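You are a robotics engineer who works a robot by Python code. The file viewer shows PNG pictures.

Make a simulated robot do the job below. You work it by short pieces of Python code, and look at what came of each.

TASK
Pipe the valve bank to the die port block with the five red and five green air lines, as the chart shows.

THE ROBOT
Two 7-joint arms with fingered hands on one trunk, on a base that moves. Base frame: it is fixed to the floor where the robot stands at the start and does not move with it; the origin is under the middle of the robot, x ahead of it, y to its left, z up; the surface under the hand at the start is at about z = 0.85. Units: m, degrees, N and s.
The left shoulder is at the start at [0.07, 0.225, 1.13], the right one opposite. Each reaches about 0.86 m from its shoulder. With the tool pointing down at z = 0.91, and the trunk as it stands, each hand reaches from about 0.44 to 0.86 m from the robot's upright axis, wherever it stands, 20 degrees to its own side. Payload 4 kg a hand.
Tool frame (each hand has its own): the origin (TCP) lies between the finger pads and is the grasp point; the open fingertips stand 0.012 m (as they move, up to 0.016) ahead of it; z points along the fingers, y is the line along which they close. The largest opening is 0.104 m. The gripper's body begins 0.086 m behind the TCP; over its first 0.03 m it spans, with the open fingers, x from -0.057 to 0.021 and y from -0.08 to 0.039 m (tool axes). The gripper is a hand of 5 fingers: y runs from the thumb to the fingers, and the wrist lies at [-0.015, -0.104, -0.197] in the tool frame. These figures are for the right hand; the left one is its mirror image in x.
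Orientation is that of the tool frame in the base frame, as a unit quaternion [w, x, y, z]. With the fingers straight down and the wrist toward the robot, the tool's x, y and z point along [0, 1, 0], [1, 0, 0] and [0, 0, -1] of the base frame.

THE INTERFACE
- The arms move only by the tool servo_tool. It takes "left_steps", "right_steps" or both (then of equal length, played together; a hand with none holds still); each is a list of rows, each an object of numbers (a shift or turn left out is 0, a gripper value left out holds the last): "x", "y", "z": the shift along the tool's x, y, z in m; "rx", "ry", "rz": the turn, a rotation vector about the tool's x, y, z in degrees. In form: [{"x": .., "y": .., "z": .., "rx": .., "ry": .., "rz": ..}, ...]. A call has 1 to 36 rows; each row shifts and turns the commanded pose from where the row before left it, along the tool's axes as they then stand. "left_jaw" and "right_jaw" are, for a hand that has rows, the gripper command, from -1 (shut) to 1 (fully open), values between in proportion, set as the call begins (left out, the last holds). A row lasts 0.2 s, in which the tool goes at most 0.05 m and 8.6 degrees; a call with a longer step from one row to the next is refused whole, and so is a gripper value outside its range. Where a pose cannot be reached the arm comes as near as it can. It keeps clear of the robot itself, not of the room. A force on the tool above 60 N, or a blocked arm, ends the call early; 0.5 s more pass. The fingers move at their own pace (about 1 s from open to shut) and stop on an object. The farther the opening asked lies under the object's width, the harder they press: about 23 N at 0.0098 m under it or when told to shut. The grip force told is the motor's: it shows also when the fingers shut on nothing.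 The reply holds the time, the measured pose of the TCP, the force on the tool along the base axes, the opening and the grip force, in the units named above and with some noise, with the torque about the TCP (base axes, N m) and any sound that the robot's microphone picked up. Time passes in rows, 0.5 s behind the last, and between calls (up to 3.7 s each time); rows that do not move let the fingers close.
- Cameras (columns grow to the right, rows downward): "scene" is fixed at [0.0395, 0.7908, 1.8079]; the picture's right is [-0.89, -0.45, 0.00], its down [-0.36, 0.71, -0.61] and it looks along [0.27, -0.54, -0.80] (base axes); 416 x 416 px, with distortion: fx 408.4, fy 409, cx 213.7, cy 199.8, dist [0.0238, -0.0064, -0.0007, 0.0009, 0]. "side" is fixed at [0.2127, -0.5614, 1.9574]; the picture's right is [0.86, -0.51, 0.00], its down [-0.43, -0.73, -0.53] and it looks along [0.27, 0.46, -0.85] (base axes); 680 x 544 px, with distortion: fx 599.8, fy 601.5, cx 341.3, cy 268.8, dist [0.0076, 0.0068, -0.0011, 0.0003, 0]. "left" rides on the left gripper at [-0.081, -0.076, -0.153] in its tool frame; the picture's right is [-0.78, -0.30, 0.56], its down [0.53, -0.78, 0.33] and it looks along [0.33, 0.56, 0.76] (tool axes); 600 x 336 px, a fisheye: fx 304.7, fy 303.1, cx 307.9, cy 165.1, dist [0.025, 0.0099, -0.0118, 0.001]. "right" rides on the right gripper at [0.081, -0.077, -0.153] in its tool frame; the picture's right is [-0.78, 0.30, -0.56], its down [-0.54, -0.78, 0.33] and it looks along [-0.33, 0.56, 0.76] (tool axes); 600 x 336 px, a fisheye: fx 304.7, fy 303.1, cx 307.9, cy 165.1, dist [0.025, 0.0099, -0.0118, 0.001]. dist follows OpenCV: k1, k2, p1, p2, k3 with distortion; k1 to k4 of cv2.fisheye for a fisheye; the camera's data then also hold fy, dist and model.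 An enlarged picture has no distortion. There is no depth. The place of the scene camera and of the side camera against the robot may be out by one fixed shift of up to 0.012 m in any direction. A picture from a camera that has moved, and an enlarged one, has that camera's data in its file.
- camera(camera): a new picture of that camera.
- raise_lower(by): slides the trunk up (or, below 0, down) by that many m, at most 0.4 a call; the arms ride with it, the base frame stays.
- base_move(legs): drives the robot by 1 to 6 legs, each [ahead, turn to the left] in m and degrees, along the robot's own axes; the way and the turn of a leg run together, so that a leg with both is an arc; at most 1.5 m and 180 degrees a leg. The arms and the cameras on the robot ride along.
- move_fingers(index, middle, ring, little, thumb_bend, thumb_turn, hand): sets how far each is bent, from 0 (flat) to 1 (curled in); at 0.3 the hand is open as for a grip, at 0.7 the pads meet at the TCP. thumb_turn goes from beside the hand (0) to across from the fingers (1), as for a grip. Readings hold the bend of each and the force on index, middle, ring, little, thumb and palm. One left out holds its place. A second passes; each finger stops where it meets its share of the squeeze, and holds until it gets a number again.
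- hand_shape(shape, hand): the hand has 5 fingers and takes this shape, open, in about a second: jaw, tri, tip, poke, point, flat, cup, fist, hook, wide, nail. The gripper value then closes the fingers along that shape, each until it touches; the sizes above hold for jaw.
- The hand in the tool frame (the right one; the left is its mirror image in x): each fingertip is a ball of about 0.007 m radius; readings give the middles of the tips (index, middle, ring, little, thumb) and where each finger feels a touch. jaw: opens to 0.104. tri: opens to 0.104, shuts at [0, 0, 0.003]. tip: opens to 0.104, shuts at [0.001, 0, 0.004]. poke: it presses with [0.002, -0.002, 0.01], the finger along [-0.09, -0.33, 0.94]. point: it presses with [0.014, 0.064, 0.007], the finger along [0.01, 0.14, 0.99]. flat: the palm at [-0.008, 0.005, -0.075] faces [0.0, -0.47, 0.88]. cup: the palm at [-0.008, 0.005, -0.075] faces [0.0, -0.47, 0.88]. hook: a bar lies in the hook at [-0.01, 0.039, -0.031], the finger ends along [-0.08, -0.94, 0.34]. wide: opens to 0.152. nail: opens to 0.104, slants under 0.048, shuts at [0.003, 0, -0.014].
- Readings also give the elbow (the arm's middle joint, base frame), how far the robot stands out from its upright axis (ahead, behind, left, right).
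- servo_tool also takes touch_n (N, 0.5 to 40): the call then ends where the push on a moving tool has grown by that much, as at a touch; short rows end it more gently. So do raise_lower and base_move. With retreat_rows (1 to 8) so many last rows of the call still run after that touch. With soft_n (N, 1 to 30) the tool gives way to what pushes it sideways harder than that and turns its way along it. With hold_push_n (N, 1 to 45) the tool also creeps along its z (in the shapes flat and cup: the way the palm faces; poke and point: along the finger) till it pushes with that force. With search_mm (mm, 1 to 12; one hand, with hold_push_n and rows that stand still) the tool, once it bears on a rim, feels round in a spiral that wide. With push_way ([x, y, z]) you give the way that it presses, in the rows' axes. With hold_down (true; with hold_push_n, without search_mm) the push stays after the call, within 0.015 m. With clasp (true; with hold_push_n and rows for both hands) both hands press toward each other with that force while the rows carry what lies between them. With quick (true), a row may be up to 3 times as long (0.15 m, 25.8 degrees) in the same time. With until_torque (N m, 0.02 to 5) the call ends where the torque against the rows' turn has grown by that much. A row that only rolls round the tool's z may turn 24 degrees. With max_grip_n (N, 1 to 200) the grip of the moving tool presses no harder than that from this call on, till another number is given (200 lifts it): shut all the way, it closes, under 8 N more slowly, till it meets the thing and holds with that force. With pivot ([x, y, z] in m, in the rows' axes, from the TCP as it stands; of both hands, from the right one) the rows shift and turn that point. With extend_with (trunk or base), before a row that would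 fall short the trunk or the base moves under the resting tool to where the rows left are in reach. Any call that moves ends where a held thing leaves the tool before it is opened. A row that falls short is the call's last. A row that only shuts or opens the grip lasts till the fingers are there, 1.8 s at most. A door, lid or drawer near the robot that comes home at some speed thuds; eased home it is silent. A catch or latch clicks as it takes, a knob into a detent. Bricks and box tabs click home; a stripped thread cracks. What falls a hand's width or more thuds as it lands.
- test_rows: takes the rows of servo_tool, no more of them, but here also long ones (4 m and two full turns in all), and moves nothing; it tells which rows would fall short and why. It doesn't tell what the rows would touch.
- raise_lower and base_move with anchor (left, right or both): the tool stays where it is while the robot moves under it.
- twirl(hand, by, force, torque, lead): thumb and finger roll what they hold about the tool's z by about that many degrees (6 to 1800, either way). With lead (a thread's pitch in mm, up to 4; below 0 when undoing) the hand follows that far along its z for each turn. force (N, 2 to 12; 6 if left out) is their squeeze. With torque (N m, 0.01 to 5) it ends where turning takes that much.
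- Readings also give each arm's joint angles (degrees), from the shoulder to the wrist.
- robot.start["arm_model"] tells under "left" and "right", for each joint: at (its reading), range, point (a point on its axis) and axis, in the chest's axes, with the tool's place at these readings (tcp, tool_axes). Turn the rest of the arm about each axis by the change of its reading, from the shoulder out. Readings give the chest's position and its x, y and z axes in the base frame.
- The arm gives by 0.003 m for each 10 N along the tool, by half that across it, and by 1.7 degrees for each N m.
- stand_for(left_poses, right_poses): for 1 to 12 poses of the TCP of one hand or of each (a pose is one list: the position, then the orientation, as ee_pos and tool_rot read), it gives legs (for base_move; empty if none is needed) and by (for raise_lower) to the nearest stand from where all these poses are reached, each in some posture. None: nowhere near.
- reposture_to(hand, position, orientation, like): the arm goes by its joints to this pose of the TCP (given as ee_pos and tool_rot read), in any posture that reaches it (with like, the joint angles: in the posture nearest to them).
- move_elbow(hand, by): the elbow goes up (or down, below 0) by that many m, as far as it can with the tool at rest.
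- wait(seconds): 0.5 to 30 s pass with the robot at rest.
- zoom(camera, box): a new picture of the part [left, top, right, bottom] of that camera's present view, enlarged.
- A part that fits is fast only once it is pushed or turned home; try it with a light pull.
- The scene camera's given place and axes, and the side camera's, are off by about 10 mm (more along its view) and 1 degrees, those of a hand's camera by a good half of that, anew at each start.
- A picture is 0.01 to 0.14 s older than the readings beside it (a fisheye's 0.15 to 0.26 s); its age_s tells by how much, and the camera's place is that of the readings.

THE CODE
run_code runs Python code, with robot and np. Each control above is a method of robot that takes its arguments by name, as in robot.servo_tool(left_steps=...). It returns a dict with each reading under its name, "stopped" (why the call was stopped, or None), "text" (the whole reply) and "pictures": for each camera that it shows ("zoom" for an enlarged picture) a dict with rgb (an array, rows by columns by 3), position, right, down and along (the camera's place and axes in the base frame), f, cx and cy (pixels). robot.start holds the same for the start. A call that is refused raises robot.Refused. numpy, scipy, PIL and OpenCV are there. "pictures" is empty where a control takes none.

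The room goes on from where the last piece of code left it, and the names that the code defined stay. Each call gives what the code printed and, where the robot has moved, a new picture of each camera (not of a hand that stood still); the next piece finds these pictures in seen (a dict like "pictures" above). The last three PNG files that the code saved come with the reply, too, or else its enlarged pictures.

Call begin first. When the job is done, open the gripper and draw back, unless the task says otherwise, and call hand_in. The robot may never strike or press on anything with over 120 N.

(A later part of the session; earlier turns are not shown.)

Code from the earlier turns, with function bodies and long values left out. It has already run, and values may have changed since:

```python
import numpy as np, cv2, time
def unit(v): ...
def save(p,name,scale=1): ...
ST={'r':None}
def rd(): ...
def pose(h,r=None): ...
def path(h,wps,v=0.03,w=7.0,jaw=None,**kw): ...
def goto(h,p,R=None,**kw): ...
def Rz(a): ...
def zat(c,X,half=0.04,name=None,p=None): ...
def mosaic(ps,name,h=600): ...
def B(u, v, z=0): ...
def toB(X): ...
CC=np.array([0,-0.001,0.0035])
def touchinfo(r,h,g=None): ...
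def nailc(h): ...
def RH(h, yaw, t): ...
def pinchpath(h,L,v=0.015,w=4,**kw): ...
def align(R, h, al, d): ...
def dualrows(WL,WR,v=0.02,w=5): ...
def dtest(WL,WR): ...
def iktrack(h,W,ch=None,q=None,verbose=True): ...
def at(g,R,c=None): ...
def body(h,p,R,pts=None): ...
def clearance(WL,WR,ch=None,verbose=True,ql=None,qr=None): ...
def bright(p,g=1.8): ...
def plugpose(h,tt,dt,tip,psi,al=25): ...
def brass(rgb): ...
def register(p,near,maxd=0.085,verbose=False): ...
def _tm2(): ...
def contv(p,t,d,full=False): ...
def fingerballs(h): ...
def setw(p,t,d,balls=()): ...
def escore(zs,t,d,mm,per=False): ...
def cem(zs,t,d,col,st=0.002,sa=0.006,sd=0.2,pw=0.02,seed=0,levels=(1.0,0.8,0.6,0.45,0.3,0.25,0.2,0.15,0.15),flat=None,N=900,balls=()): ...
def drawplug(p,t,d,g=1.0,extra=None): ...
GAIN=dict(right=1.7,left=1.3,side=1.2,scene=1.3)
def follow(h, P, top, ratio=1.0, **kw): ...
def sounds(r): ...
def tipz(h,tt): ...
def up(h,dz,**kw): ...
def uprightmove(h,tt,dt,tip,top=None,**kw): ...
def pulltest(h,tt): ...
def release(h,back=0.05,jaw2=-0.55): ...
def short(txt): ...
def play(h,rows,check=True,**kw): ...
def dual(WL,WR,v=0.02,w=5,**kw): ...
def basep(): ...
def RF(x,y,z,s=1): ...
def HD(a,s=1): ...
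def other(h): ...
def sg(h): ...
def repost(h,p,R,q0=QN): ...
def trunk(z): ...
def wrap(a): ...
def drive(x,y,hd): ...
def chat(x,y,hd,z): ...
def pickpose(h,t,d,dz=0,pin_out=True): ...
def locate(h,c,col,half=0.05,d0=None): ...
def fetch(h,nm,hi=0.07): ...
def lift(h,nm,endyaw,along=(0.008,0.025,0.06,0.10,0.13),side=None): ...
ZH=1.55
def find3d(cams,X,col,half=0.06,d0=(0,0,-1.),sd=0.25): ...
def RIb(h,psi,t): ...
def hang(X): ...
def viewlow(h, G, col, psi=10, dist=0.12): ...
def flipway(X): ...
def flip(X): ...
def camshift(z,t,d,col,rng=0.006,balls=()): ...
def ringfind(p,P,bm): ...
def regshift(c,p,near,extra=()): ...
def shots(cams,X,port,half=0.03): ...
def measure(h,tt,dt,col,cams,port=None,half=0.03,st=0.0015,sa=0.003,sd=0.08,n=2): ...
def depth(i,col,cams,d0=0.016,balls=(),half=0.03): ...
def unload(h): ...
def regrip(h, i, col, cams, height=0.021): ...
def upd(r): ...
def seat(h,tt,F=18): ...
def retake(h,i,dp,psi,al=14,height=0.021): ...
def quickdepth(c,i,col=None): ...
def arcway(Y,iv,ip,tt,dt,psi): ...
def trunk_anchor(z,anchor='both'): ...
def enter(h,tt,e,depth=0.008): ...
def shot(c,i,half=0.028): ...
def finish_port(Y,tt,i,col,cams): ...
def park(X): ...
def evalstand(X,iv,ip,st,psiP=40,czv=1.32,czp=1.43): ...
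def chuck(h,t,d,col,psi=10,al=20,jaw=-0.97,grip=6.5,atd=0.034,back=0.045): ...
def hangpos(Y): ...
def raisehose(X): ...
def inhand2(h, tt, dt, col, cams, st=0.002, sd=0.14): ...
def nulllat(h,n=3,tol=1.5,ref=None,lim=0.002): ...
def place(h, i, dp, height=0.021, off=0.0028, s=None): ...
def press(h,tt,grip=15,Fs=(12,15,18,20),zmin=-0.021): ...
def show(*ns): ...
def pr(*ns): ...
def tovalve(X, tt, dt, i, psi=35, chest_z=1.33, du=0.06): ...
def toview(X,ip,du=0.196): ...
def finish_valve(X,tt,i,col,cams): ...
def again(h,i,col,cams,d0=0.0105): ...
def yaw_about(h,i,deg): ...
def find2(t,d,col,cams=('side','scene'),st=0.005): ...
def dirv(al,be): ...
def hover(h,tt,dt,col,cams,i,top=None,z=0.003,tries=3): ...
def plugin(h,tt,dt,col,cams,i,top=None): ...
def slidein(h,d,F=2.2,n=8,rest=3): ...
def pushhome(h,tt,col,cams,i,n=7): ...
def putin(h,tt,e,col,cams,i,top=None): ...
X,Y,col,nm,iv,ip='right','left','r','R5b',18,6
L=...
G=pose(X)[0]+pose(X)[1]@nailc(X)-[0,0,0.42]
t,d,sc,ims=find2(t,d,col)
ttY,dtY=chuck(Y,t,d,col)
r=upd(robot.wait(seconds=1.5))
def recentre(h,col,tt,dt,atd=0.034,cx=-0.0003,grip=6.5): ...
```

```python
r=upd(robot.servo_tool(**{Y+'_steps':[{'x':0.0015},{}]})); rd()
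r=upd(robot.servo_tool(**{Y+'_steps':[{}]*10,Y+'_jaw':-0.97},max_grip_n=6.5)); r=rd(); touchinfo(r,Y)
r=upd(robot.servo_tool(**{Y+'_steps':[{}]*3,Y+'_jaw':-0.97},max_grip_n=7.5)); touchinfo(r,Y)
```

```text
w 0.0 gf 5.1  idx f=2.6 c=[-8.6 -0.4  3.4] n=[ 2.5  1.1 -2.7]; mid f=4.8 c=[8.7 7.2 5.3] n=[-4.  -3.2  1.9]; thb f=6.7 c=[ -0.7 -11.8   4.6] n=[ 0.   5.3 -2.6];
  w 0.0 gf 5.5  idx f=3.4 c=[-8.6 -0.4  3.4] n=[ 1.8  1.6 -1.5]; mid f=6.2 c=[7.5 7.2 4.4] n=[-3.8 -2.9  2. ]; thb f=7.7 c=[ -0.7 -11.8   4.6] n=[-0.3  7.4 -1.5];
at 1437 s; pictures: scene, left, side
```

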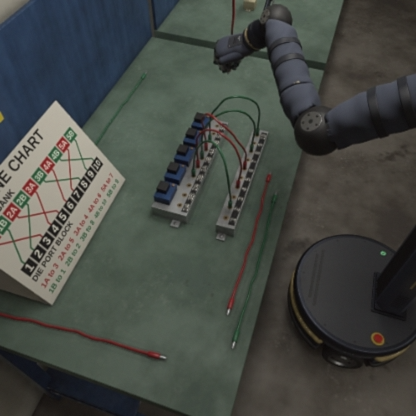

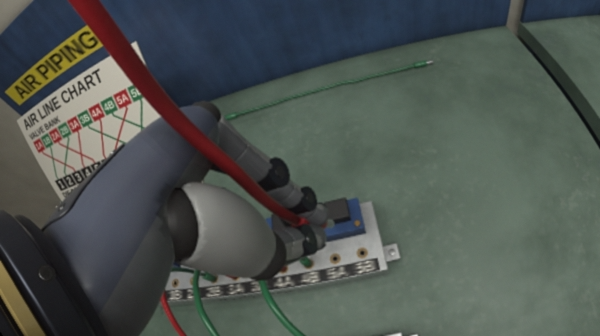

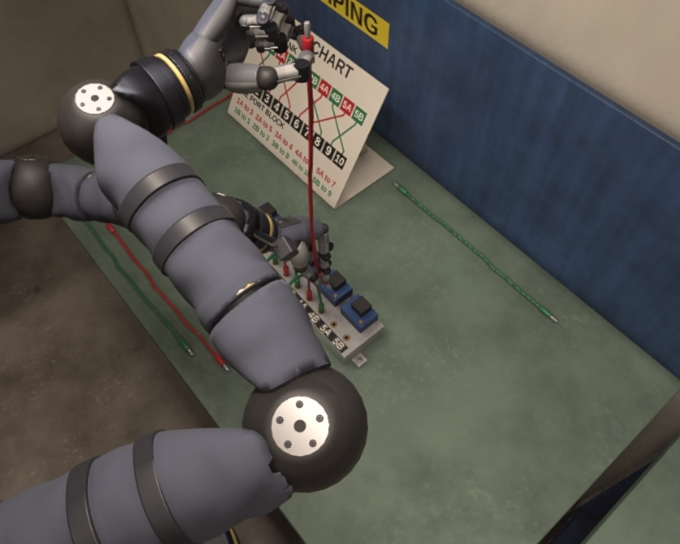

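```python
tt_,dt_,sc,ims=measure(Y,ttY,dtY,col,[Y,'side','scene'],None,st=0.0025,sd=0.25,n=3); mosaic(ims,'a.png',400)
```

```text
inhand tip [-1.4  4.1 34.4] alpha -2.3 beta 4.5 [0.3  0.51 0.37]
at 1437 s; pictures: a.png
```

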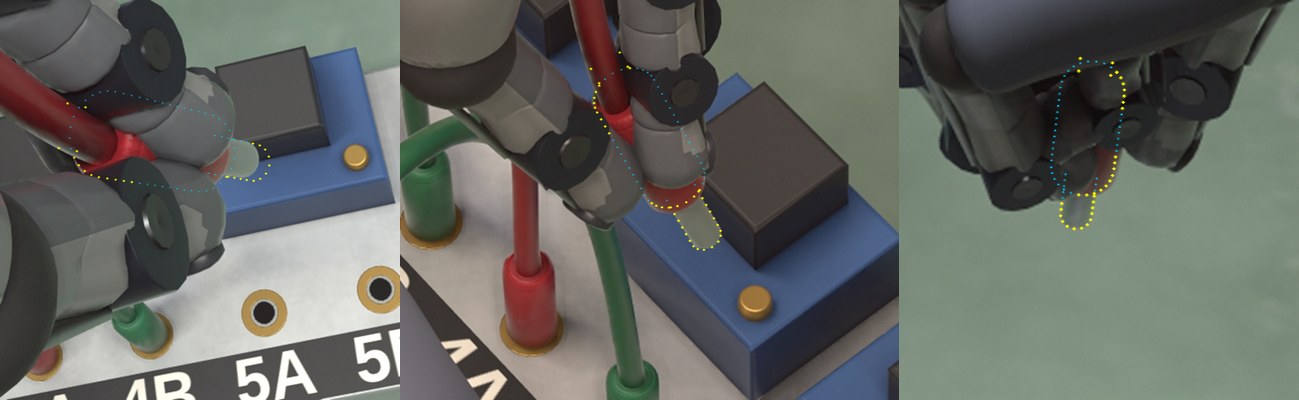

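```python
upd(robot.servo_tool(**{Y+'_steps':[{}]*4,Y+'_jaw':-0.45}))
r=upd(robot.servo_tool(**{Y+'_steps':[{'x':0.0016,'y':0.001,'z':0.002},{}]})); r=upd(robot.wait(seconds=2))
g,sc=recentre(Y,col,ttY,dtY)
mosaic([bright(zat(c,pose(Y)[0],0.035),1.3) for c in('side','scene')],'a.png',400)
r=upd(robot.servo_tool(**{Y+'_steps':[{}]*10,Y+'_jaw':-0.97},max_grip_n=6.5)); r=rd(); touchinfo(r,Y)
```

```text
plug in tool [-1.3  1.7  3.1] [0.6]
  w 0.0032 gf 4.5  idx f=4.6 c=[-8.2 10.3  3.7] n=[ 2.  -4.   0.5]; mid f=1.7 c=[8.8 4.5 2.7] n=[-5.4 -1.9  3.8]; thb f=3.7 c=[  0.1 -11.1   2.7] n=[-1.6  6.2  0.4];
at 1445 s; pictures: scene, left, side, chuck.png, a.png
```

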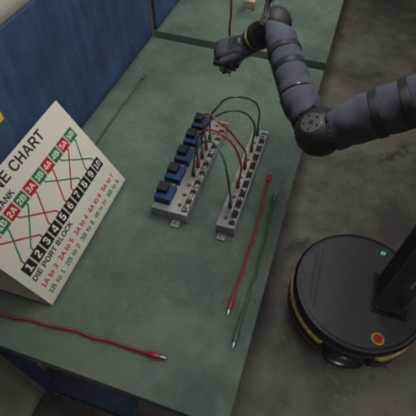

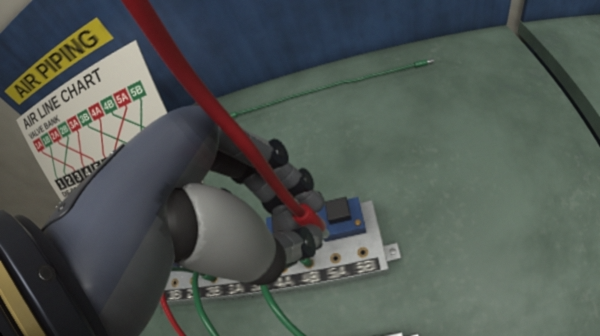

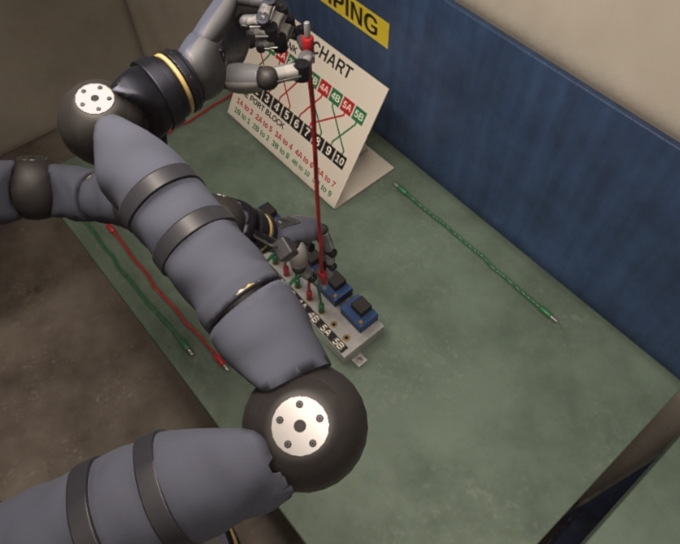

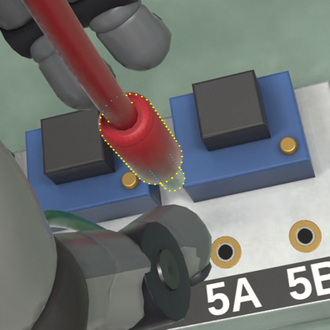

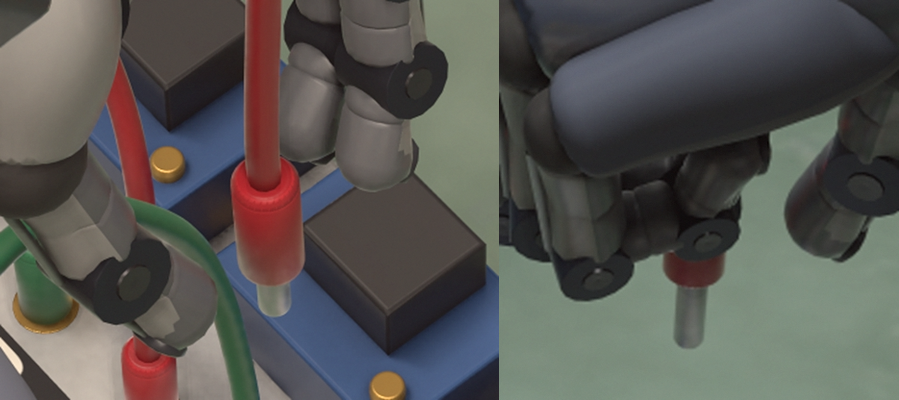

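```python
upd(robot.servo_tool(**{Y+'_steps':[{}]*4,Y+'_jaw':-0.5}))
r=upd(robot.servo_tool(**{Y+'_steps':[{'x':-0.0011},{}]})); r=upd(robot.wait(seconds=2))
g,sc=recentre(Y,col,ttY,dtY)
r=upd(robot.servo_tool(**{Y+'_steps':[{}]*10,Y+'_jaw':-0.97},max_grip_n=6.5)); r=rd(); touchinfo(r,Y)
r=upd(robot.servo_tool(**{Y+'_steps':[{}]*3,Y+'_jaw':-0.97},max_grip_n=7.5)); touchinfo(r,Y)
tt_,dt_,sc,ims=measure(Y,ttY,dtY,col,[Y,'side','scene'],None,st=0.0025,sd=0.25,n=3); mosaic(ims,'a.png',330)
```

```text
plug in tool [-1.4  0.9  3.4] [0.58]
  w 0.005 gf 4.3  idx f=3.0 c=[-7.9 11.2  4.7] n=[ 2.1 -3.8 -2.3]; mid f=2.2 c=[9.3 6.9 3.3] n=[-4.8 -3.3  4.2]; thb f=3.8 c=[ -0.2 -10.    3.3] n=[-0.5  6.1  0.1];
  w 0.0051 gf 5.5  idx f=3.6 c=[-8.   9.9  4.5] n=[ 1.8 -4.1 -2.1]; mid f=2.0 c=[8.6 7.4 4.3] n=[-4.3 -3.4  1. ]; thb f=3.9 c=[ -0.2 -10.    3.3] n=[-1.3  5.9 -0.1];
inhand tip [ 4.  -0.8 36. ] alpha 12.0 beta -3.2 [0.4  0.61 0.42]
at 1454 s; pictures: scene, side, chuck.png, a.png
```

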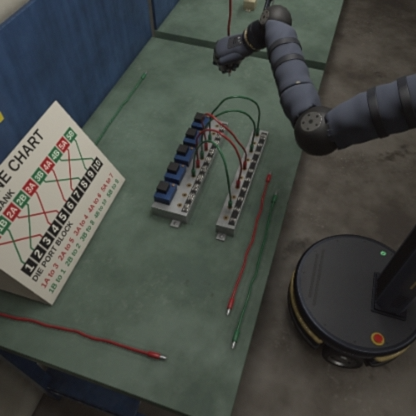

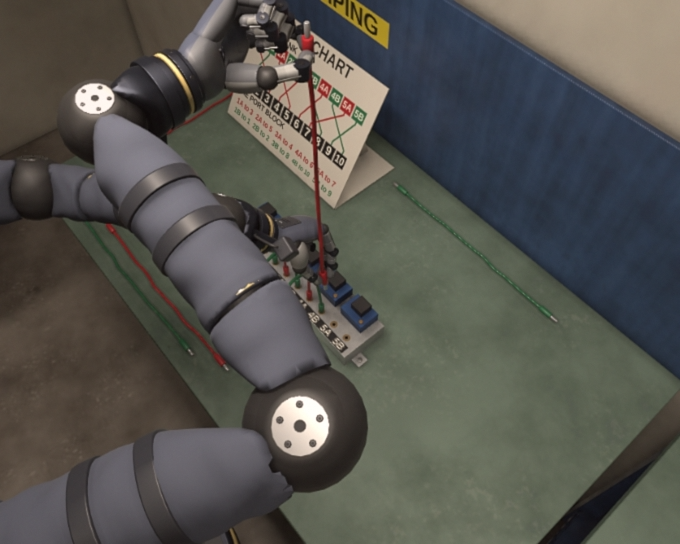

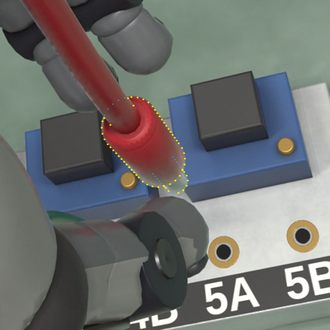

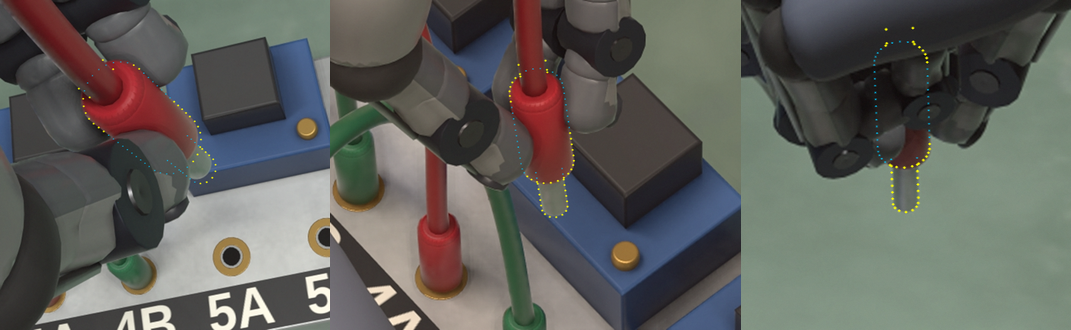

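```python
ttY,dtY=tt_,dt_
flip(X)
t,d,sc,ims=viewlow(X,hangpos(Y),col); touchinfo(ST['r'],Y)
t,d,sc,ims=find2(t,d,col); mosaic(ims,'a.png',300)
```

```text
w 0.0006 gf 7.3  idx f=6.8 c=[-10.4  11.9   5.5] n=[ 3.8 -3.6 -2.4]; mid f=4.4 c=[9.9 0.3 2.8] n=[-5.6  0.7  2.5]; thb f=6.1 c=[ 1.1 -7.3  3. ] n=[-1.1  5.5 -0.5];
  w 0.0061 gf 5.2  idx f=4.6 c=[  3.4   8.7 -14.3] n=[-3.1 -6.3  5. ]; thb f=4.8 c=[  1.9 -12.6 -15.3] n=[-1.9  4.8  4.9];
  w 0.0013 gf 7.4  idx f=7.8 c=[-10.4  11.9   5.5] n=[ 3.1 -2.8 -1.7]; mid f=5.5 c=[9.7 0.9 2.1] n=[-6.3  0.2  2.4]; thb f=6.8 c=[-0.4 -6.8  2.6] n=[-0.4  4.8 -0.1];
  w 0.006 gf 4.7  idx f=5.5 c=[  4.6   7.7 -13.8] n=[-3.7 -4.8  3.6]; thb f=5.9 c=[  1.9 -12.6 -15.3] n=[-2.7  4.9  4.3];
  w 0.0008 gf 7.8  idx f=7.5 c=[-8.5 12.8  5. ] n=[ 1.5 -3.7 -0.5]; mid f=4.8 c=[9.7 0.9 2.1] n=[-6.6  1.5  3.2]; thb f=5.9 c=[-0.4 -6.8  2.6] n=[0.8 4.5 0.5];
plug [0.2364 0.0857 1.1038] dir [-0.0185 -0.0529 -0.9984] score [0.35 0.13 0.72] ['right', 'side', 'scene']
  w 0.0007 gf 7.4  idx f=6.2 c=[-9.7 12.6  4.7] n=[ 2.8 -4.3 -0.7]; thb f=7.2 c=[ 1.4 -7.   2.3] n=[-1.   5.7  0.1];
plug [0.2216 0.084  1.1064] dir [-0.0353 -0.0478 -0.9982] score [0.51 0.67] [np.float64(1.18), np.float64(1.18), np.float64(1.18), np.float64(1.18)]
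at 1482 s; pictures: scene, right, left, side, a.png
```

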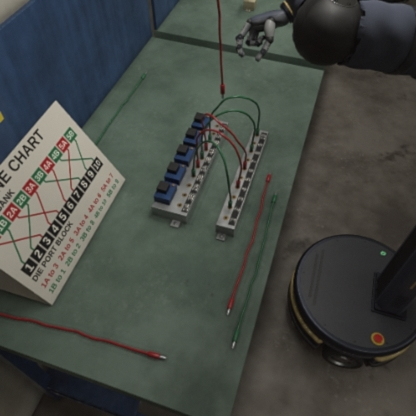

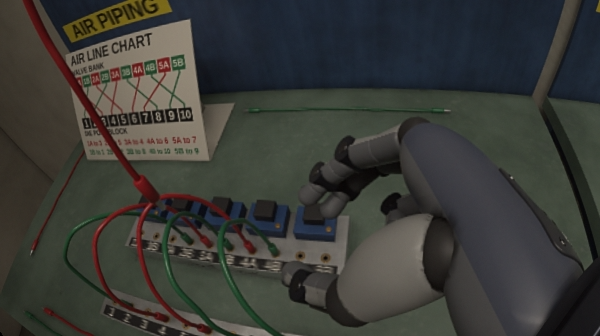

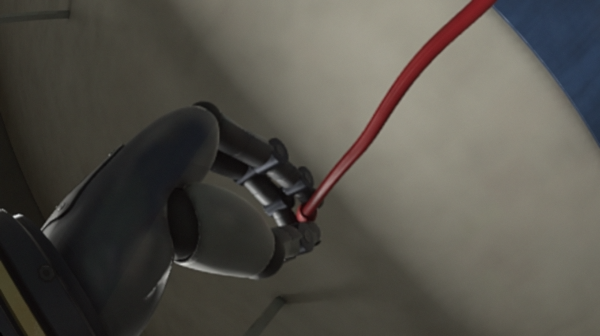

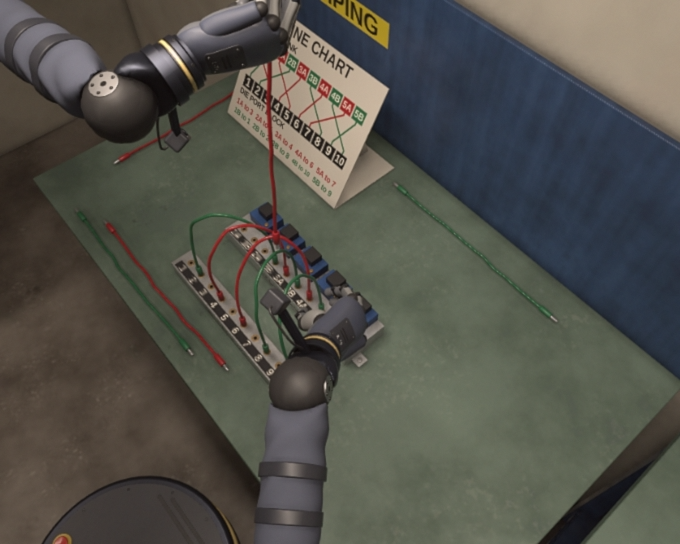

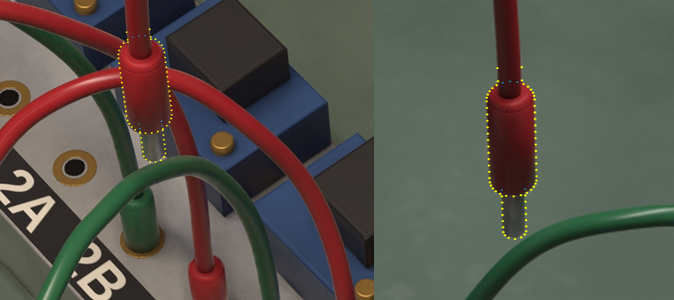

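```python
mosaic([bright(zat(Y,pose(Y)[0],0.04),1.4)],'b.png',400); print(ST['r'][Y+'_fingertips'])
ttX,dtX=chuck(X,t,d,col); touchinfo(ST['r'],Y)
mosaic([bright(zat(Y,pose(Y)[0],0.04),1.4)],'a.png',400)
```

```text
[[-0.0097, 0.0126, 0.0047], [0.0097, 0.0009, 0.0021], [0.0253, -0.0032, -0.0661], [0.0371, -0.0051, -0.071], [0.0014, -0.007, 0.0023]]
own-camera shift [-0.7  2.  -0.1] [0.65] move [-1.5  3.6  1.3]
  w 0.0039 gf 2.6  mid f=2.2 c=[-8.7 10.7  3.8] n=[ 4.2 -4.3  1.3]; thb f=2.5 c=[ 1.5 -9.7  3.4] n=[-1.7  5.7 -0.6];
Traceback (most recent call last):
  File "code146", line 2, in <module>
    ttX,dtX=chuck(X,t,d,col); touchinfo(ST['r'],Y)
            ~~~~~^^^^^^^^^^^
AssertionError: no grip
at 1501 s; pictures: scene, right, side, b.png, chuck.png
```

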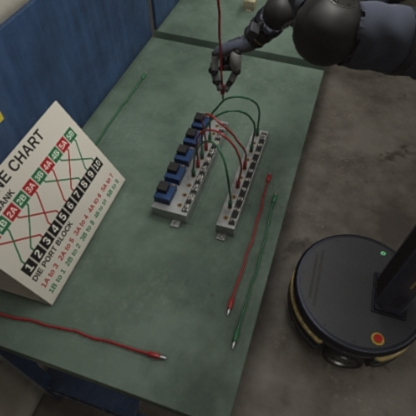

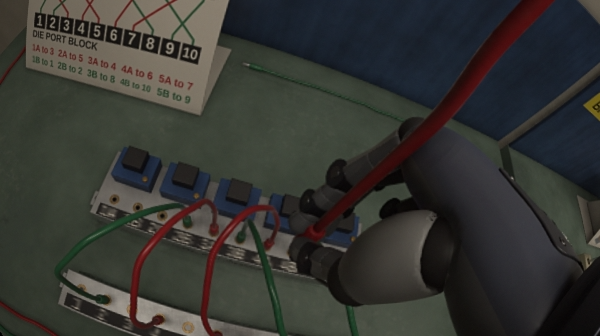

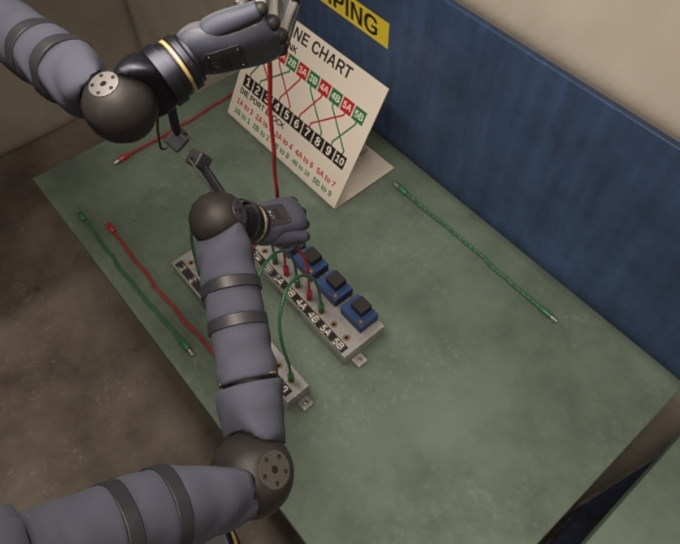

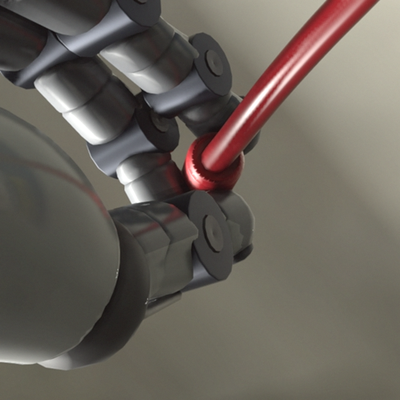

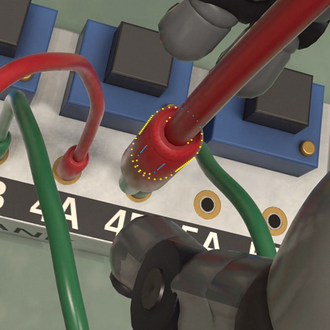

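```python
print(ST['r'][X+'_fingertips'])
r=upd(robot.servo_tool(**{X+'_steps':[{}]*5,X+'_jaw':-1},max_grip_n=7)); touchinfo(r,X); touchinfo(r,Y); print(r[X+'_fingertips'])
open('lib33.py','w').write('''
def flipway2(X):
    # X: upper hand (three-finger grip) goes down; the other goes up
    s=sg(X); Y=other(X); dz=ZH-1.42
    WY=[at(RF(x,y,z+dz,s),RH(Y,HD(a,s),tl)) for x,y,z,a,tl in [(0.62,0.02,1.06,95,-12),(0.63,0.11,1.15,70,15),(0.645,0.15,1.27,48,55),(0.65,0.13,1.37,38,90),(0.66,0.09,1.42,35,105),(0.66,0.07,1.42,35,105)]]
    WX=[at(RF(x,y,z+dz,-s),RH(X,HD(a,-s),tl)) for x,y,z,a,tl in [(0.66,0.09,1.42,35,105),(0.65,0.13,1.37,38,90),(0.645,0.15,1.27,48,55),(0.63,0.11,1.15,70,15),(0.615,0.04,1.08,85,-5),(0.60,-0.01,1.05,95,-15)]]
    return (WY,WX) if X=='right' else (WX,WY)
def flip2(X):
    s=sg(X); Y=other(X); WL,WR=flipway2(X); lost=False
    for a,b in((0,3),(3,6)):
        r=dual(WL[a:b],WR[a:b],v=0.018,w=4.5); touchinfo(r,Y); touchinfo(r,X)
        if r['stopped']: lost=True; break
    assert ST['r'][Y+'_finger forces'][4]>2,'top grip lost'
    r=upd(robot.servo_tool(**{X+'_steps':[{}]*5,X+'_jaw':-0.3}))
    p,R=pose(X); r=goto(X,p+[0,0,0.01]+Rz(basep()[1])@np.array([0,-0.10*s,0]),R)
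    if lost: path(Y,[(WL if Y=='left' else WR)[-1]],v=0.015,w=4)
    touchinfo(ST['r'],Y)
def recentre(h,col,tt,dt,atd=0.034):
    p,R=pose(h); t=p+R@tt; d=np.array([0,0,-1.]); z=zat(h,t-0.024*d,0.035); bl=fingerballs(h)
    t2,d2,sc=max([cem([z],t,d,col,st=0.0025,sa=0.001,sd=0.05,seed=k,balls=bl,pw=0.012) for k in range(3)],key=lambda r:r[2].sum())
    g=R.T@(t2-atd*d2-p); save(drawplug(z,t2,d2,GAIN[h]),'chuck.png',0.55); print('plug in tool',np.round(g*1000,1),sc)
    return g,sc
'''); exec(open('lib33.py').read())
clearance(*flipway2('left'))
dtX=dirv(-15,0); ttX=CC+0.034*dtX
ttX,dtX,sc,ims=inhand2(X,ttX,dtX,col,[X,'scene']); mosaic(ims,'a.png',330)
```

```text
[[0.0076, 0.0042, 0.0046], [-0.0087, 0.0107, 0.0038], [-0.025, -0.0059, -0.0608], [-0.0357, -0.0065, -0.0664], [0.0015, -0.0097, 0.0034]]
  w 0.0039 gf 2.9  mid f=2.2 c=[-8.7 10.7  3.8] n=[ 3.7 -4.5  1.2]; thb f=2.4 c=[ 1.5 -9.7  3.4] n=[-1.9  6.5 -0.4];
  w 0.0 gf 7.3  idx f=4.8 c=[-9.7 12.   5. ] n=[ 2.5 -4.7 -0.3]; thb f=6.7 c=[ 1. -7.  3.] n=[ 0.5  4.8 -0.5];
[[0.0079, 0.0048, 0.004], [-0.0087, 0.0107, 0.0038], [-0.025, -0.0059, -0.0608], [-0.0357, -0.0065, -0.0664], [0.0015, -0.0097, 0.0034]]
gap 0.019 dist 0.374 L [101  28 -91 107  -1 -77  -8] 0.0 R [ 59  18 -57  92  31 -83  65] 0.0
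gap 0.061 dist 0.321 L [ 99  33 -87 112  11 -80  -5] 0.0 R [ 73  26 -60  94  42 -90  29] 0.0
gap 0.075 dist 0.294 L [ 92  32 -77 105  34 -86   6] 0.0 R [ 87  31 -71 105  31 -89   2] 0.0
gap 0.061 dist 0.321 L [ 78  28 -67  94  46 -86  33] 0.0 R [ 94  33 -81 112   9 -81  -9] 0.0
gap 0.013 dist 0.361 L [ 67  23 -64  93  41 -82  57] 0.0 R [ 97  28 -85 108  -3 -76 -12] 0.0
gap 0.003 dist 0.375 L [ 60  18 -64  94  32 -81  73] 0.0 R [ 97  25 -85 106  -3 -78 -12] 0.0
  reg right [12] [ 0.4 -0.9 -0.2]
inhand tip [-8.9 -1.9 36.4] alpha -14.9 beta -4.2 [0.87 0.68]
at 1510 s; pictures: scene, side, a.png
```

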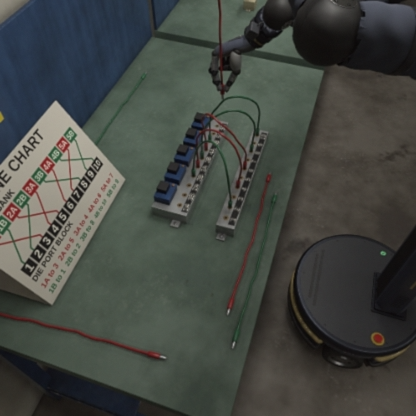

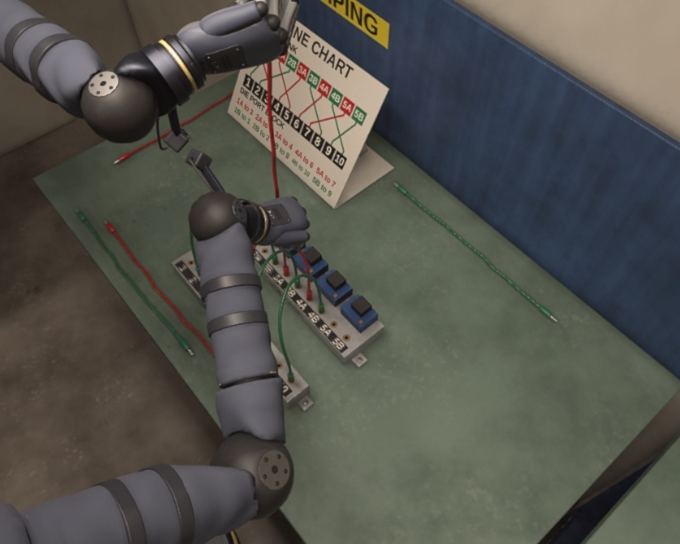

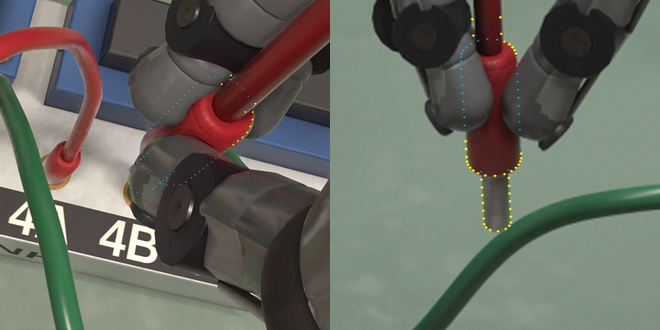

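```python
src=open('lib33.py').read().replace("(0.615,0.04,1.08,85,-5),(0.60,-0.01,1.05,95,-15)","(0.62,0.06,1.08,80,0),(0.605,0.025,1.05,85,-8)"); open('lib33.py','w').write(src); exec(src)
clearance(*flipway2('left'))
r=upd(robot.servo_tool(**{Y+'_steps':[{}]},max_grip_n=4.5)); touchinfo(r,Y)
assert r[Y+'_finger forces'][4]>2
r=upd(robot.servo_tool(**{X+'_steps':[{},{},{'x':-0.0014},{},{},{}],X+'_jaw':-0.68}))
r=upd(robot.servo_tool(**{X+'_steps':[{}]*9,X+'_jaw':-0.97},max_grip_n=6.5)); touchinfo(r,X); touchinfo(r,Y); print(r[X+'_fingertips'])
```

```text
gap 0.019 dist 0.374 L [101  28 -91 107  -1 -77  -8] 0.0 R [ 59  18 -57  92  31 -83  65] 0.0
gap 0.061 dist 0.321 L [ 99  33 -87 112  11 -80  -5] 0.0 R [ 73  26 -60  94  42 -90  29] 0.0
gap 0.075 dist 0.294 L [ 92  32 -77 105  34 -86   6] 0.0 R [ 87  31 -71 105  31 -89   2] 0.0
gap 0.061 dist 0.321 L [ 78  28 -67  94  46 -86  33] 0.0 R [ 94  33 -81 112   9 -81  -9] 0.0
gap 0.026 dist 0.368 L [ 69  25 -66  92  42 -81  49] 0.0 R [ 97  28 -85 108  -3 -76 -12] 0.0
gap 0.014 dist 0.381 L [ 63  23 -65  94  38 -78  59] 0.0 R [ 97  25 -85 106  -3 -78 -12] 0.0
  w 0.0 gf 5.4  idx f=6.4 c=[-9.7 12.   5. ] n=[ 2.6 -4.  -2.3]; mid f=4.4 c=[ 8.4 -0.6  1.9] n=[-3.4  2.9  1. ]; thb f=5.4 c=[-0.5 -7.1  3.7] n=[ 1.   4.5 -1.3];
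  w 0.0064 gf 6.4  idx f=0.6 c=[8.2 4.7 3.9] n=[-5.  -2.4 -3.2]; mid f=4.0 c=[-9.4 10.8  3.7] n=[ 2.2 -5.8  0.1]; thb f=4.2 c=[ -0.2 -10.2   2.2] n=[-1.5  5.  -0.3];
  w 0.0005 gf 4.5  idx f=4.4 c=[-10.4  10.5   5. ] n=[ 4.2 -3.  -1.6]; thb f=4.5 c=[ 0.1 -7.9  2.7] n=[ 0.9  6.3 -0.4];
[[0.0082, 0.0047, 0.0039], [-0.0094, 0.0108, 0.0037], [-0.0246, -0.0045, -0.0638], [-0.0375, -0.0067, -0.0703], [-0.0002, -0.0102, 0.0022]]
at 1520 s; pictures: scene, side
```

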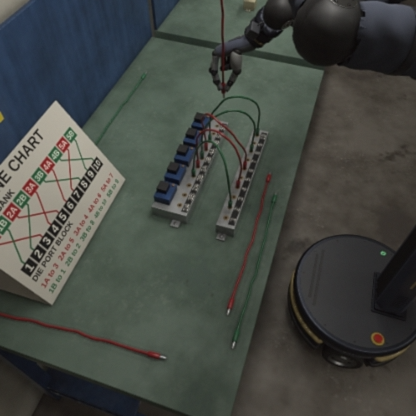

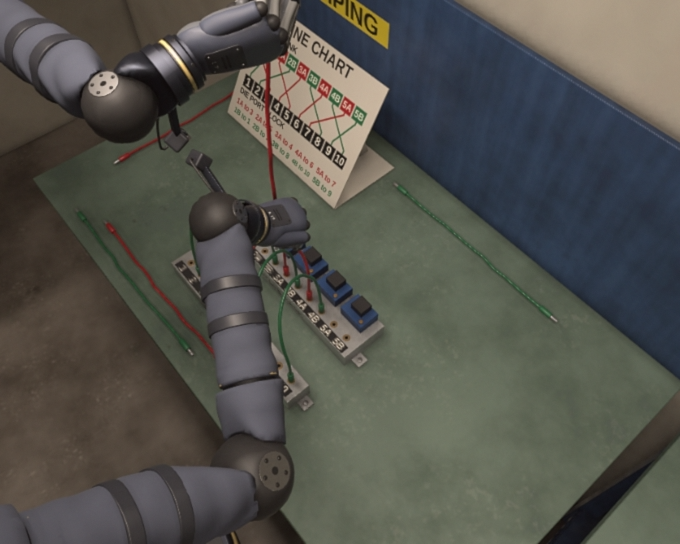

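```python
r=upd(robot.servo_tool(**{X+'_steps':[{}]*2,X+'_jaw':-0.97},max_grip_n=7.5)); touchinfo(r,X)
flip2('left')
t,d,sc,ims=viewlow('left',hangpos('right'),col); touchinfo(ST['r'],'right')
t,d,sc,ims=find2(t,d,col,st=0.007); mosaic(ims,'a.png',300)
```

```text
w 0.0044 gf 7.4  idx f=0.7 c=[8.2 4.7 3.9] n=[-5.2 -0.8 -3.4]; mid f=6.4 c=[-7.4 11.2  3.7] n=[ 0.3 -5.3  0.4]; thb f=6.6 c=[-0.4 -9.6  2.6] n=[-1.8  5.1 -0.7];
  w 0.0039 gf 7.4  idx f=2.1 c=[7.7 3.2 3. ] n=[-4.5 -1.3 -2.1]; mid f=5.5 c=[-7.4 11.2  3.7] n=[ 0.5 -3.9  0.5]; thb f=5.9 c=[ 0.1 -9.2  3.4] n=[-2.5  5.2 -1.1];
  w 0.0 gf 4.7  idx f=4.5 c=[-10.4  10.5   5. ] n=[ 3.6 -2.5 -0.9]; mid f=2.6 c=[ 9.6 -0.2  2.1] n=[-4.3  4.2  0.9]; thb f=3.4 c=[ 1.3 -6.   3. ] n=[-1.1  5.3 -1.4];
  w 0.0039 gf 7.5  idx f=1.6 c=[8.1 2.8 3. ] n=[-3.8 -1.  -3.3]; mid f=5.5 c=[-8.3 11.6  4.9] n=[ 1.5 -4.7 -1.9]; thb f=5.9 c=[-0.4 -9.5  2.6] n=[-0.6  5.   0.7];
  w 0.0 gf 4.9  idx f=5.5 c=[-10.4  10.5   5. ] n=[ 4.6 -2.  -0.8]; mid f=3.6 c=[ 9.6 -0.2  2.1] n=[-4.6  4.8 -0.5]; thb f=3.2 c=[ 0.  -7.   3.1] n=[-0.1  5.6 -0.6];
  w 0.0038 gf 7.0  idx f=1.1 c=[8.  2.3 3. ] n=[-3.9 -1.2 -1.9]; mid f=5.7 c=[-8.3 11.6  4.9] n=[ 1.2 -5.  -0.8]; thb f=6.0 c=[ 0.  -9.2  2.3] n=[-1.7  4.7 -0.1];
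plug [0.2486 0.0622 1.133 ] dir [-0.0599  0.0652 -0.9961] score [0.56 0.1  0.68] ['left', 'side', 'scene']
  w 0.0033 gf 3.0  mid f=3.3 c=[-9.8 11.   4.5] n=[ 3.3 -5.5 -1.5]; thb f=3.3 c=[ 1.4 -9.6  3.3] n=[-2.4  5.8 -0.4];
plug [0.2524 0.0631 1.1304] dir [-0.0786  0.0946 -0.9924] score [0.44 0.7 ] [np.float64(1.13), np.float64(1.13), np.float64(1.13), np.float64(1.14)]
at 1543 s; pictures: scene, right, left, side, a.png
```

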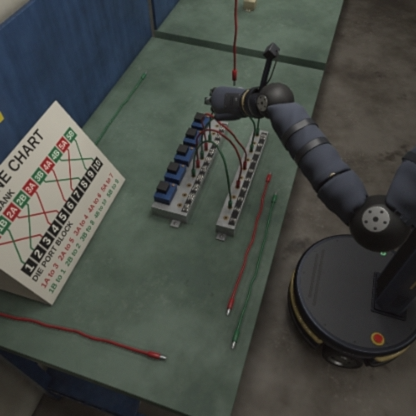

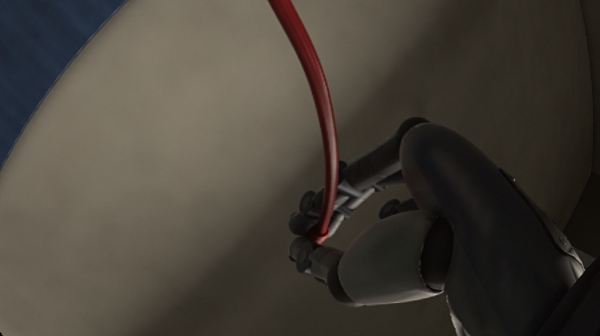

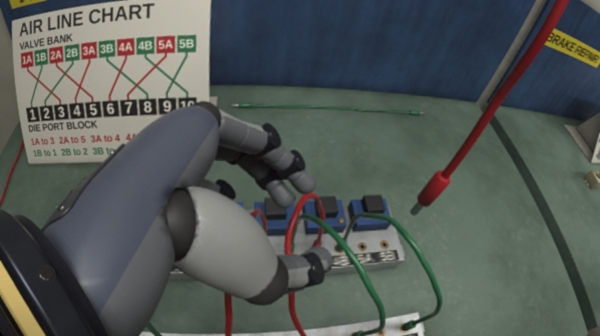

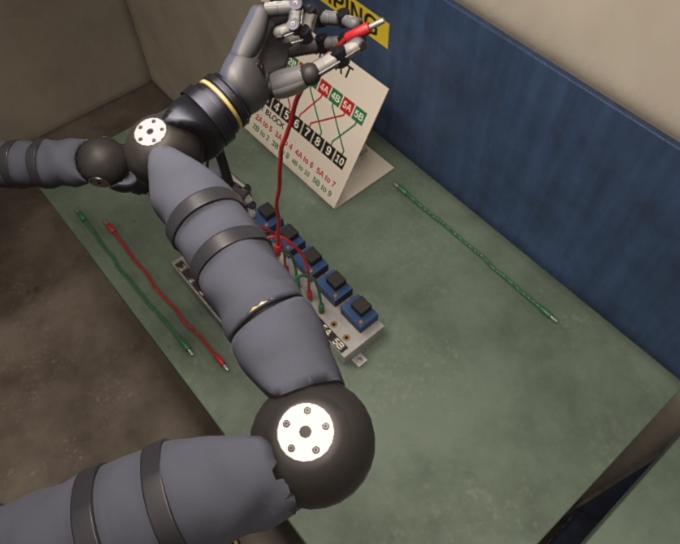

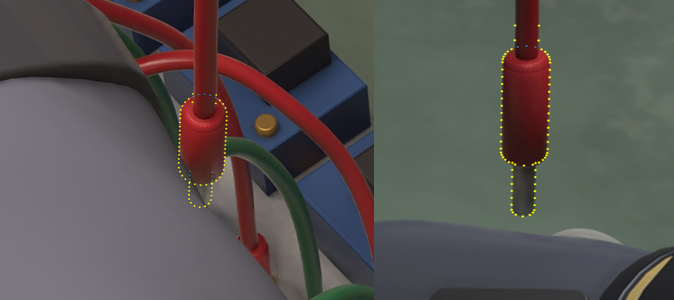

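```python
open('lib34.py','w').write('''
def balance(h,lo=0.3,hi=6.2,aim=2.8,tries=4,grip=6.5):
    # middle finger should stop a little sooner than the index finger
    for k in range(tries):
        r=ST['r']; F=np.array(r[h+'_fingertips'])*1000; ff=r[h+'_finger forces']; b=F[1,1]-F[0,1]
        print('  balance %.1f'%b,ff[:2],ff[4])
        if lo<b<hi and ff[4]>3 and ff[1]>2: return True
        if k==tries-1: break
        m=float(np.clip((b-aim)/2.3*0.75,-2.2,2.2))*0.001*-sg(h)
        upd(robot.servo_tool(**{h+'_steps':[{},{},{'x':m},{},{},{},{}],h+'_jaw':-0.62}))
        r=upd(robot.servo_tool(**{h+'_steps':[{}]*10,h+'_jaw':-0.97},max_grip_n=grip)); touchinfo(r,h)
    return False
def chuck(h,t,d,col,psi=10,al=18,jaw=-0.97,grip=6.5,atd=0.033,back=0.045,**kw):
    R,dt=align(RIb(h,psi,al),h,al,d); c=CC+[-0.0005*sg(h),0,0]; g=t-atd*d; pt=g-R@c
    fw=unit(R[:,2]-(R[:,2]@d)*d)
    r=path(h,[(pt-back*fw,R)],v=0.025,jaw=-0.35); r=path(h,[(pt,R)],v=0.012); r=upd(robot.wait(seconds=1.5))
    z=zat(h,t-0.024*d,0.035); bl=fingerballs(h)
    t2,d2,sc=max([cem([z],t,d,col,st=0.0025,sa=0.001,sd=0.06,seed=k,balls=bl,pw=0.012) for k in range(2)],key=lambda r:r[2].sum())
    s_=(t2-atd*d2)-g; s_-=(s_@d)*d; save(drawplug(z,t2,d2,GAIN[h]),'chuck.png',0.55)
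    e=pt+s_-pose(h)[0]; print('own-camera shift',np.round(s_*1000,1),sc,'move',np.round(e*1000,1))
    assert sc[0]>0.3 and np.linalg.norm(s_)<0.007,'plug not seen between the fingers'
    if np.linalg.norm(e)>0.0006: r=goto(h,pose(h)[0]+e,R); r=rd()
    r=upd(robot.servo_tool(**{h+'_steps':[{}]*10,h+'_jaw':jaw},max_grip_n=grip)); touchinfo(r,h)
    assert balance(h,**kw),'no good grip'
    dt=unit([-0.25*sg(h),0,0.96]); return CC+[0.001*sg(h),0,0]+atd*dt,dt
'''); exec(open('lib34.py').read())
ttY,dtY=chuck('left',t,d,col); touchinfo(ST['r'],'right')
```

```text
own-camera shift [ 2.3  0.1 -0.2] [0.59] move [ 1.7 -0.4 -1.9]
  w 0.0026 gf 4.5  idx f=2.9 c=[-9.1  4.2  4. ] n=[ 4.  -1.7 -0.4]; mid f=3.0 c=[9.1 8.1 4.2] n=[-4.4 -4.2  1.2]; thb f=4.8 c=[ -0.3 -12.1   2.6] n=[-0.5  6.3  0.7];
  balance 3.9 [2.9, 3.0] 4.8
  w 0.0033 gf 3.6  mid f=3.3 c=[-9.8 11.   4.5] n=[ 2.3 -5.4 -0.9]; thb f=3.3 c=[ 1.4 -9.6  3.3] n=[-2.7  5.9  0.2];
at 1552 s; pictures: scene, left, side, chuck.png
```

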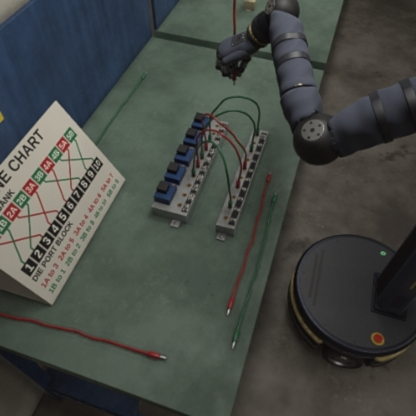

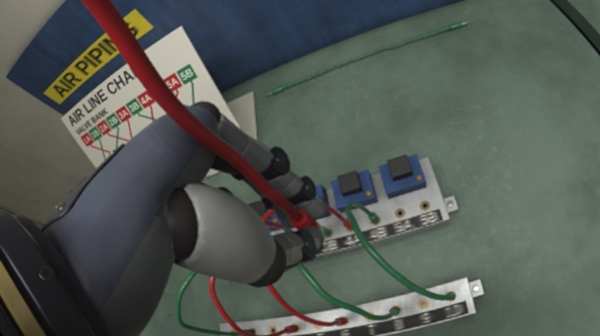

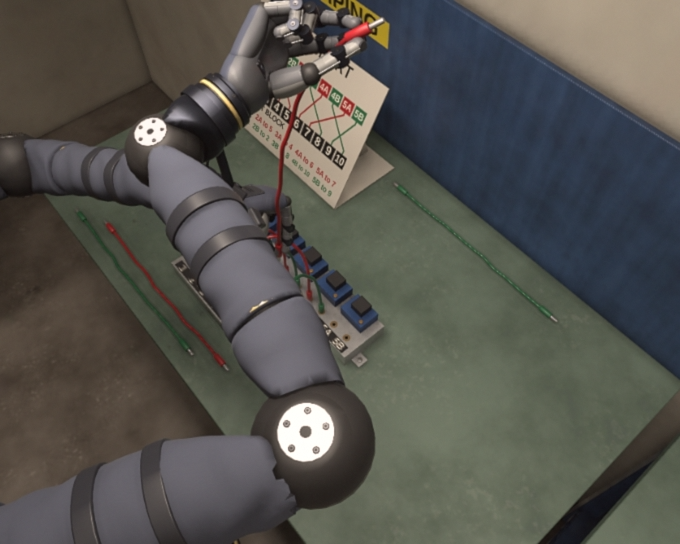

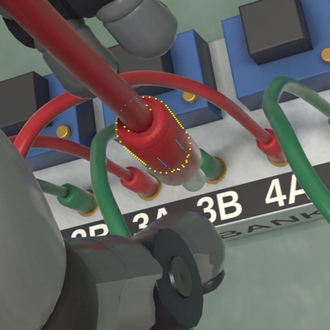

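```python
r=upd(robot.servo_tool(**{Y+'_steps':[{}]*2,Y+'_jaw':-0.97},max_grip_n=7)); touchinfo(r,Y)
flip2('right')
t,d,sc,ims=viewlow(X,hangpos(Y),col); touchinfo(ST['r'],Y)
t,d,sc,ims=find2(t,d,col,st=0.007); mosaic(ims,'a.png',300)
```

```text
w 0.0024 gf 4.6  idx f=3.0 c=[-9.1  4.2  4. ] n=[ 3.8 -1.5 -0.9]; mid f=3.4 c=[9.1 8.1 4.2] n=[-3.9 -4.   2.1]; thb f=5.1 c=[ -0.3 -12.1   2.6] n=[0.3 7.  0.3];
  w 0.0012 gf 4.8  idx f=3.2 c=[-9.7  4.   4.1] n=[ 4.8 -1.7 -1.2]; mid f=4.0 c=[9.1 8.1 4.2] n=[-4.4 -2.6  2.1]; thb f=4.9 c=[  0.2 -11.2   3.2] n=[-0.5  6.4 -0.3];
  w 0.0033 gf 3.3  mid f=3.3 c=[-8.7 10.2  4.1] n=[ 2.9 -3.9 -0.4]; thb f=3.3 c=[ 2.  -9.6  2.3] n=[-3.2  4.8  0.2];
  w 0.0012 gf 5.4  idx f=3.5 c=[-9.7  4.   4.1] n=[ 5.1 -1.4 -3.7]; mid f=4.2 c=[9.1 8.1 4.2] n=[-4.  -3.3  1.2]; thb f=4.8 c=[  0.2 -11.2   3.2] n=[-0.3  6.4 -0.6];
  w 0.0033 gf 2.9  mid f=3.5 c=[-8.7 10.2  4.1] n=[ 2.9 -4.3  1.1]; thb f=3.3 c=[ 2.  -9.6  2.3] n=[-1.5  5.4  0.6];
  w 0.0008 gf 5.2  idx f=4.1 c=[-9.7  4.   4.1] n=[ 5.  -0.8 -3.5]; mid f=4.8 c=[9.1 8.1 4.2] n=[-3.9 -3.   1.2]; thb f=4.9 c=[  0.2 -11.2   3.2] n=[ 0.   5.7 -0.1];
plug [0.2776 0.0883 1.1298] dir [ 0.0657 -0.1243 -0.9901] score [0.62 0.66 0.61] ['right', 'side', 'scene']
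  w 0.0013 gf 4.4  idx f=5.2 c=[-9.3  4.3  3.8] n=[ 4.6 -0.4 -2.8]; mid f=5.7 c=[8.8 7.  4.5] n=[-3.6 -1.6 -0.2]; thb f=5.4 c=[  0.2 -11.2   3.2] n=[0.1 5.9 0.6];
plug [0.2781 0.0861 1.1312] dir [ 0.0704 -0.1238 -0.9898] score [0.63 0.58] [np.float64(1.21), np.float64(1.21), np.float64(1.21), np.float64(1.21)]
at 1575 s; pictures: scene, right, left, side, a.png
```

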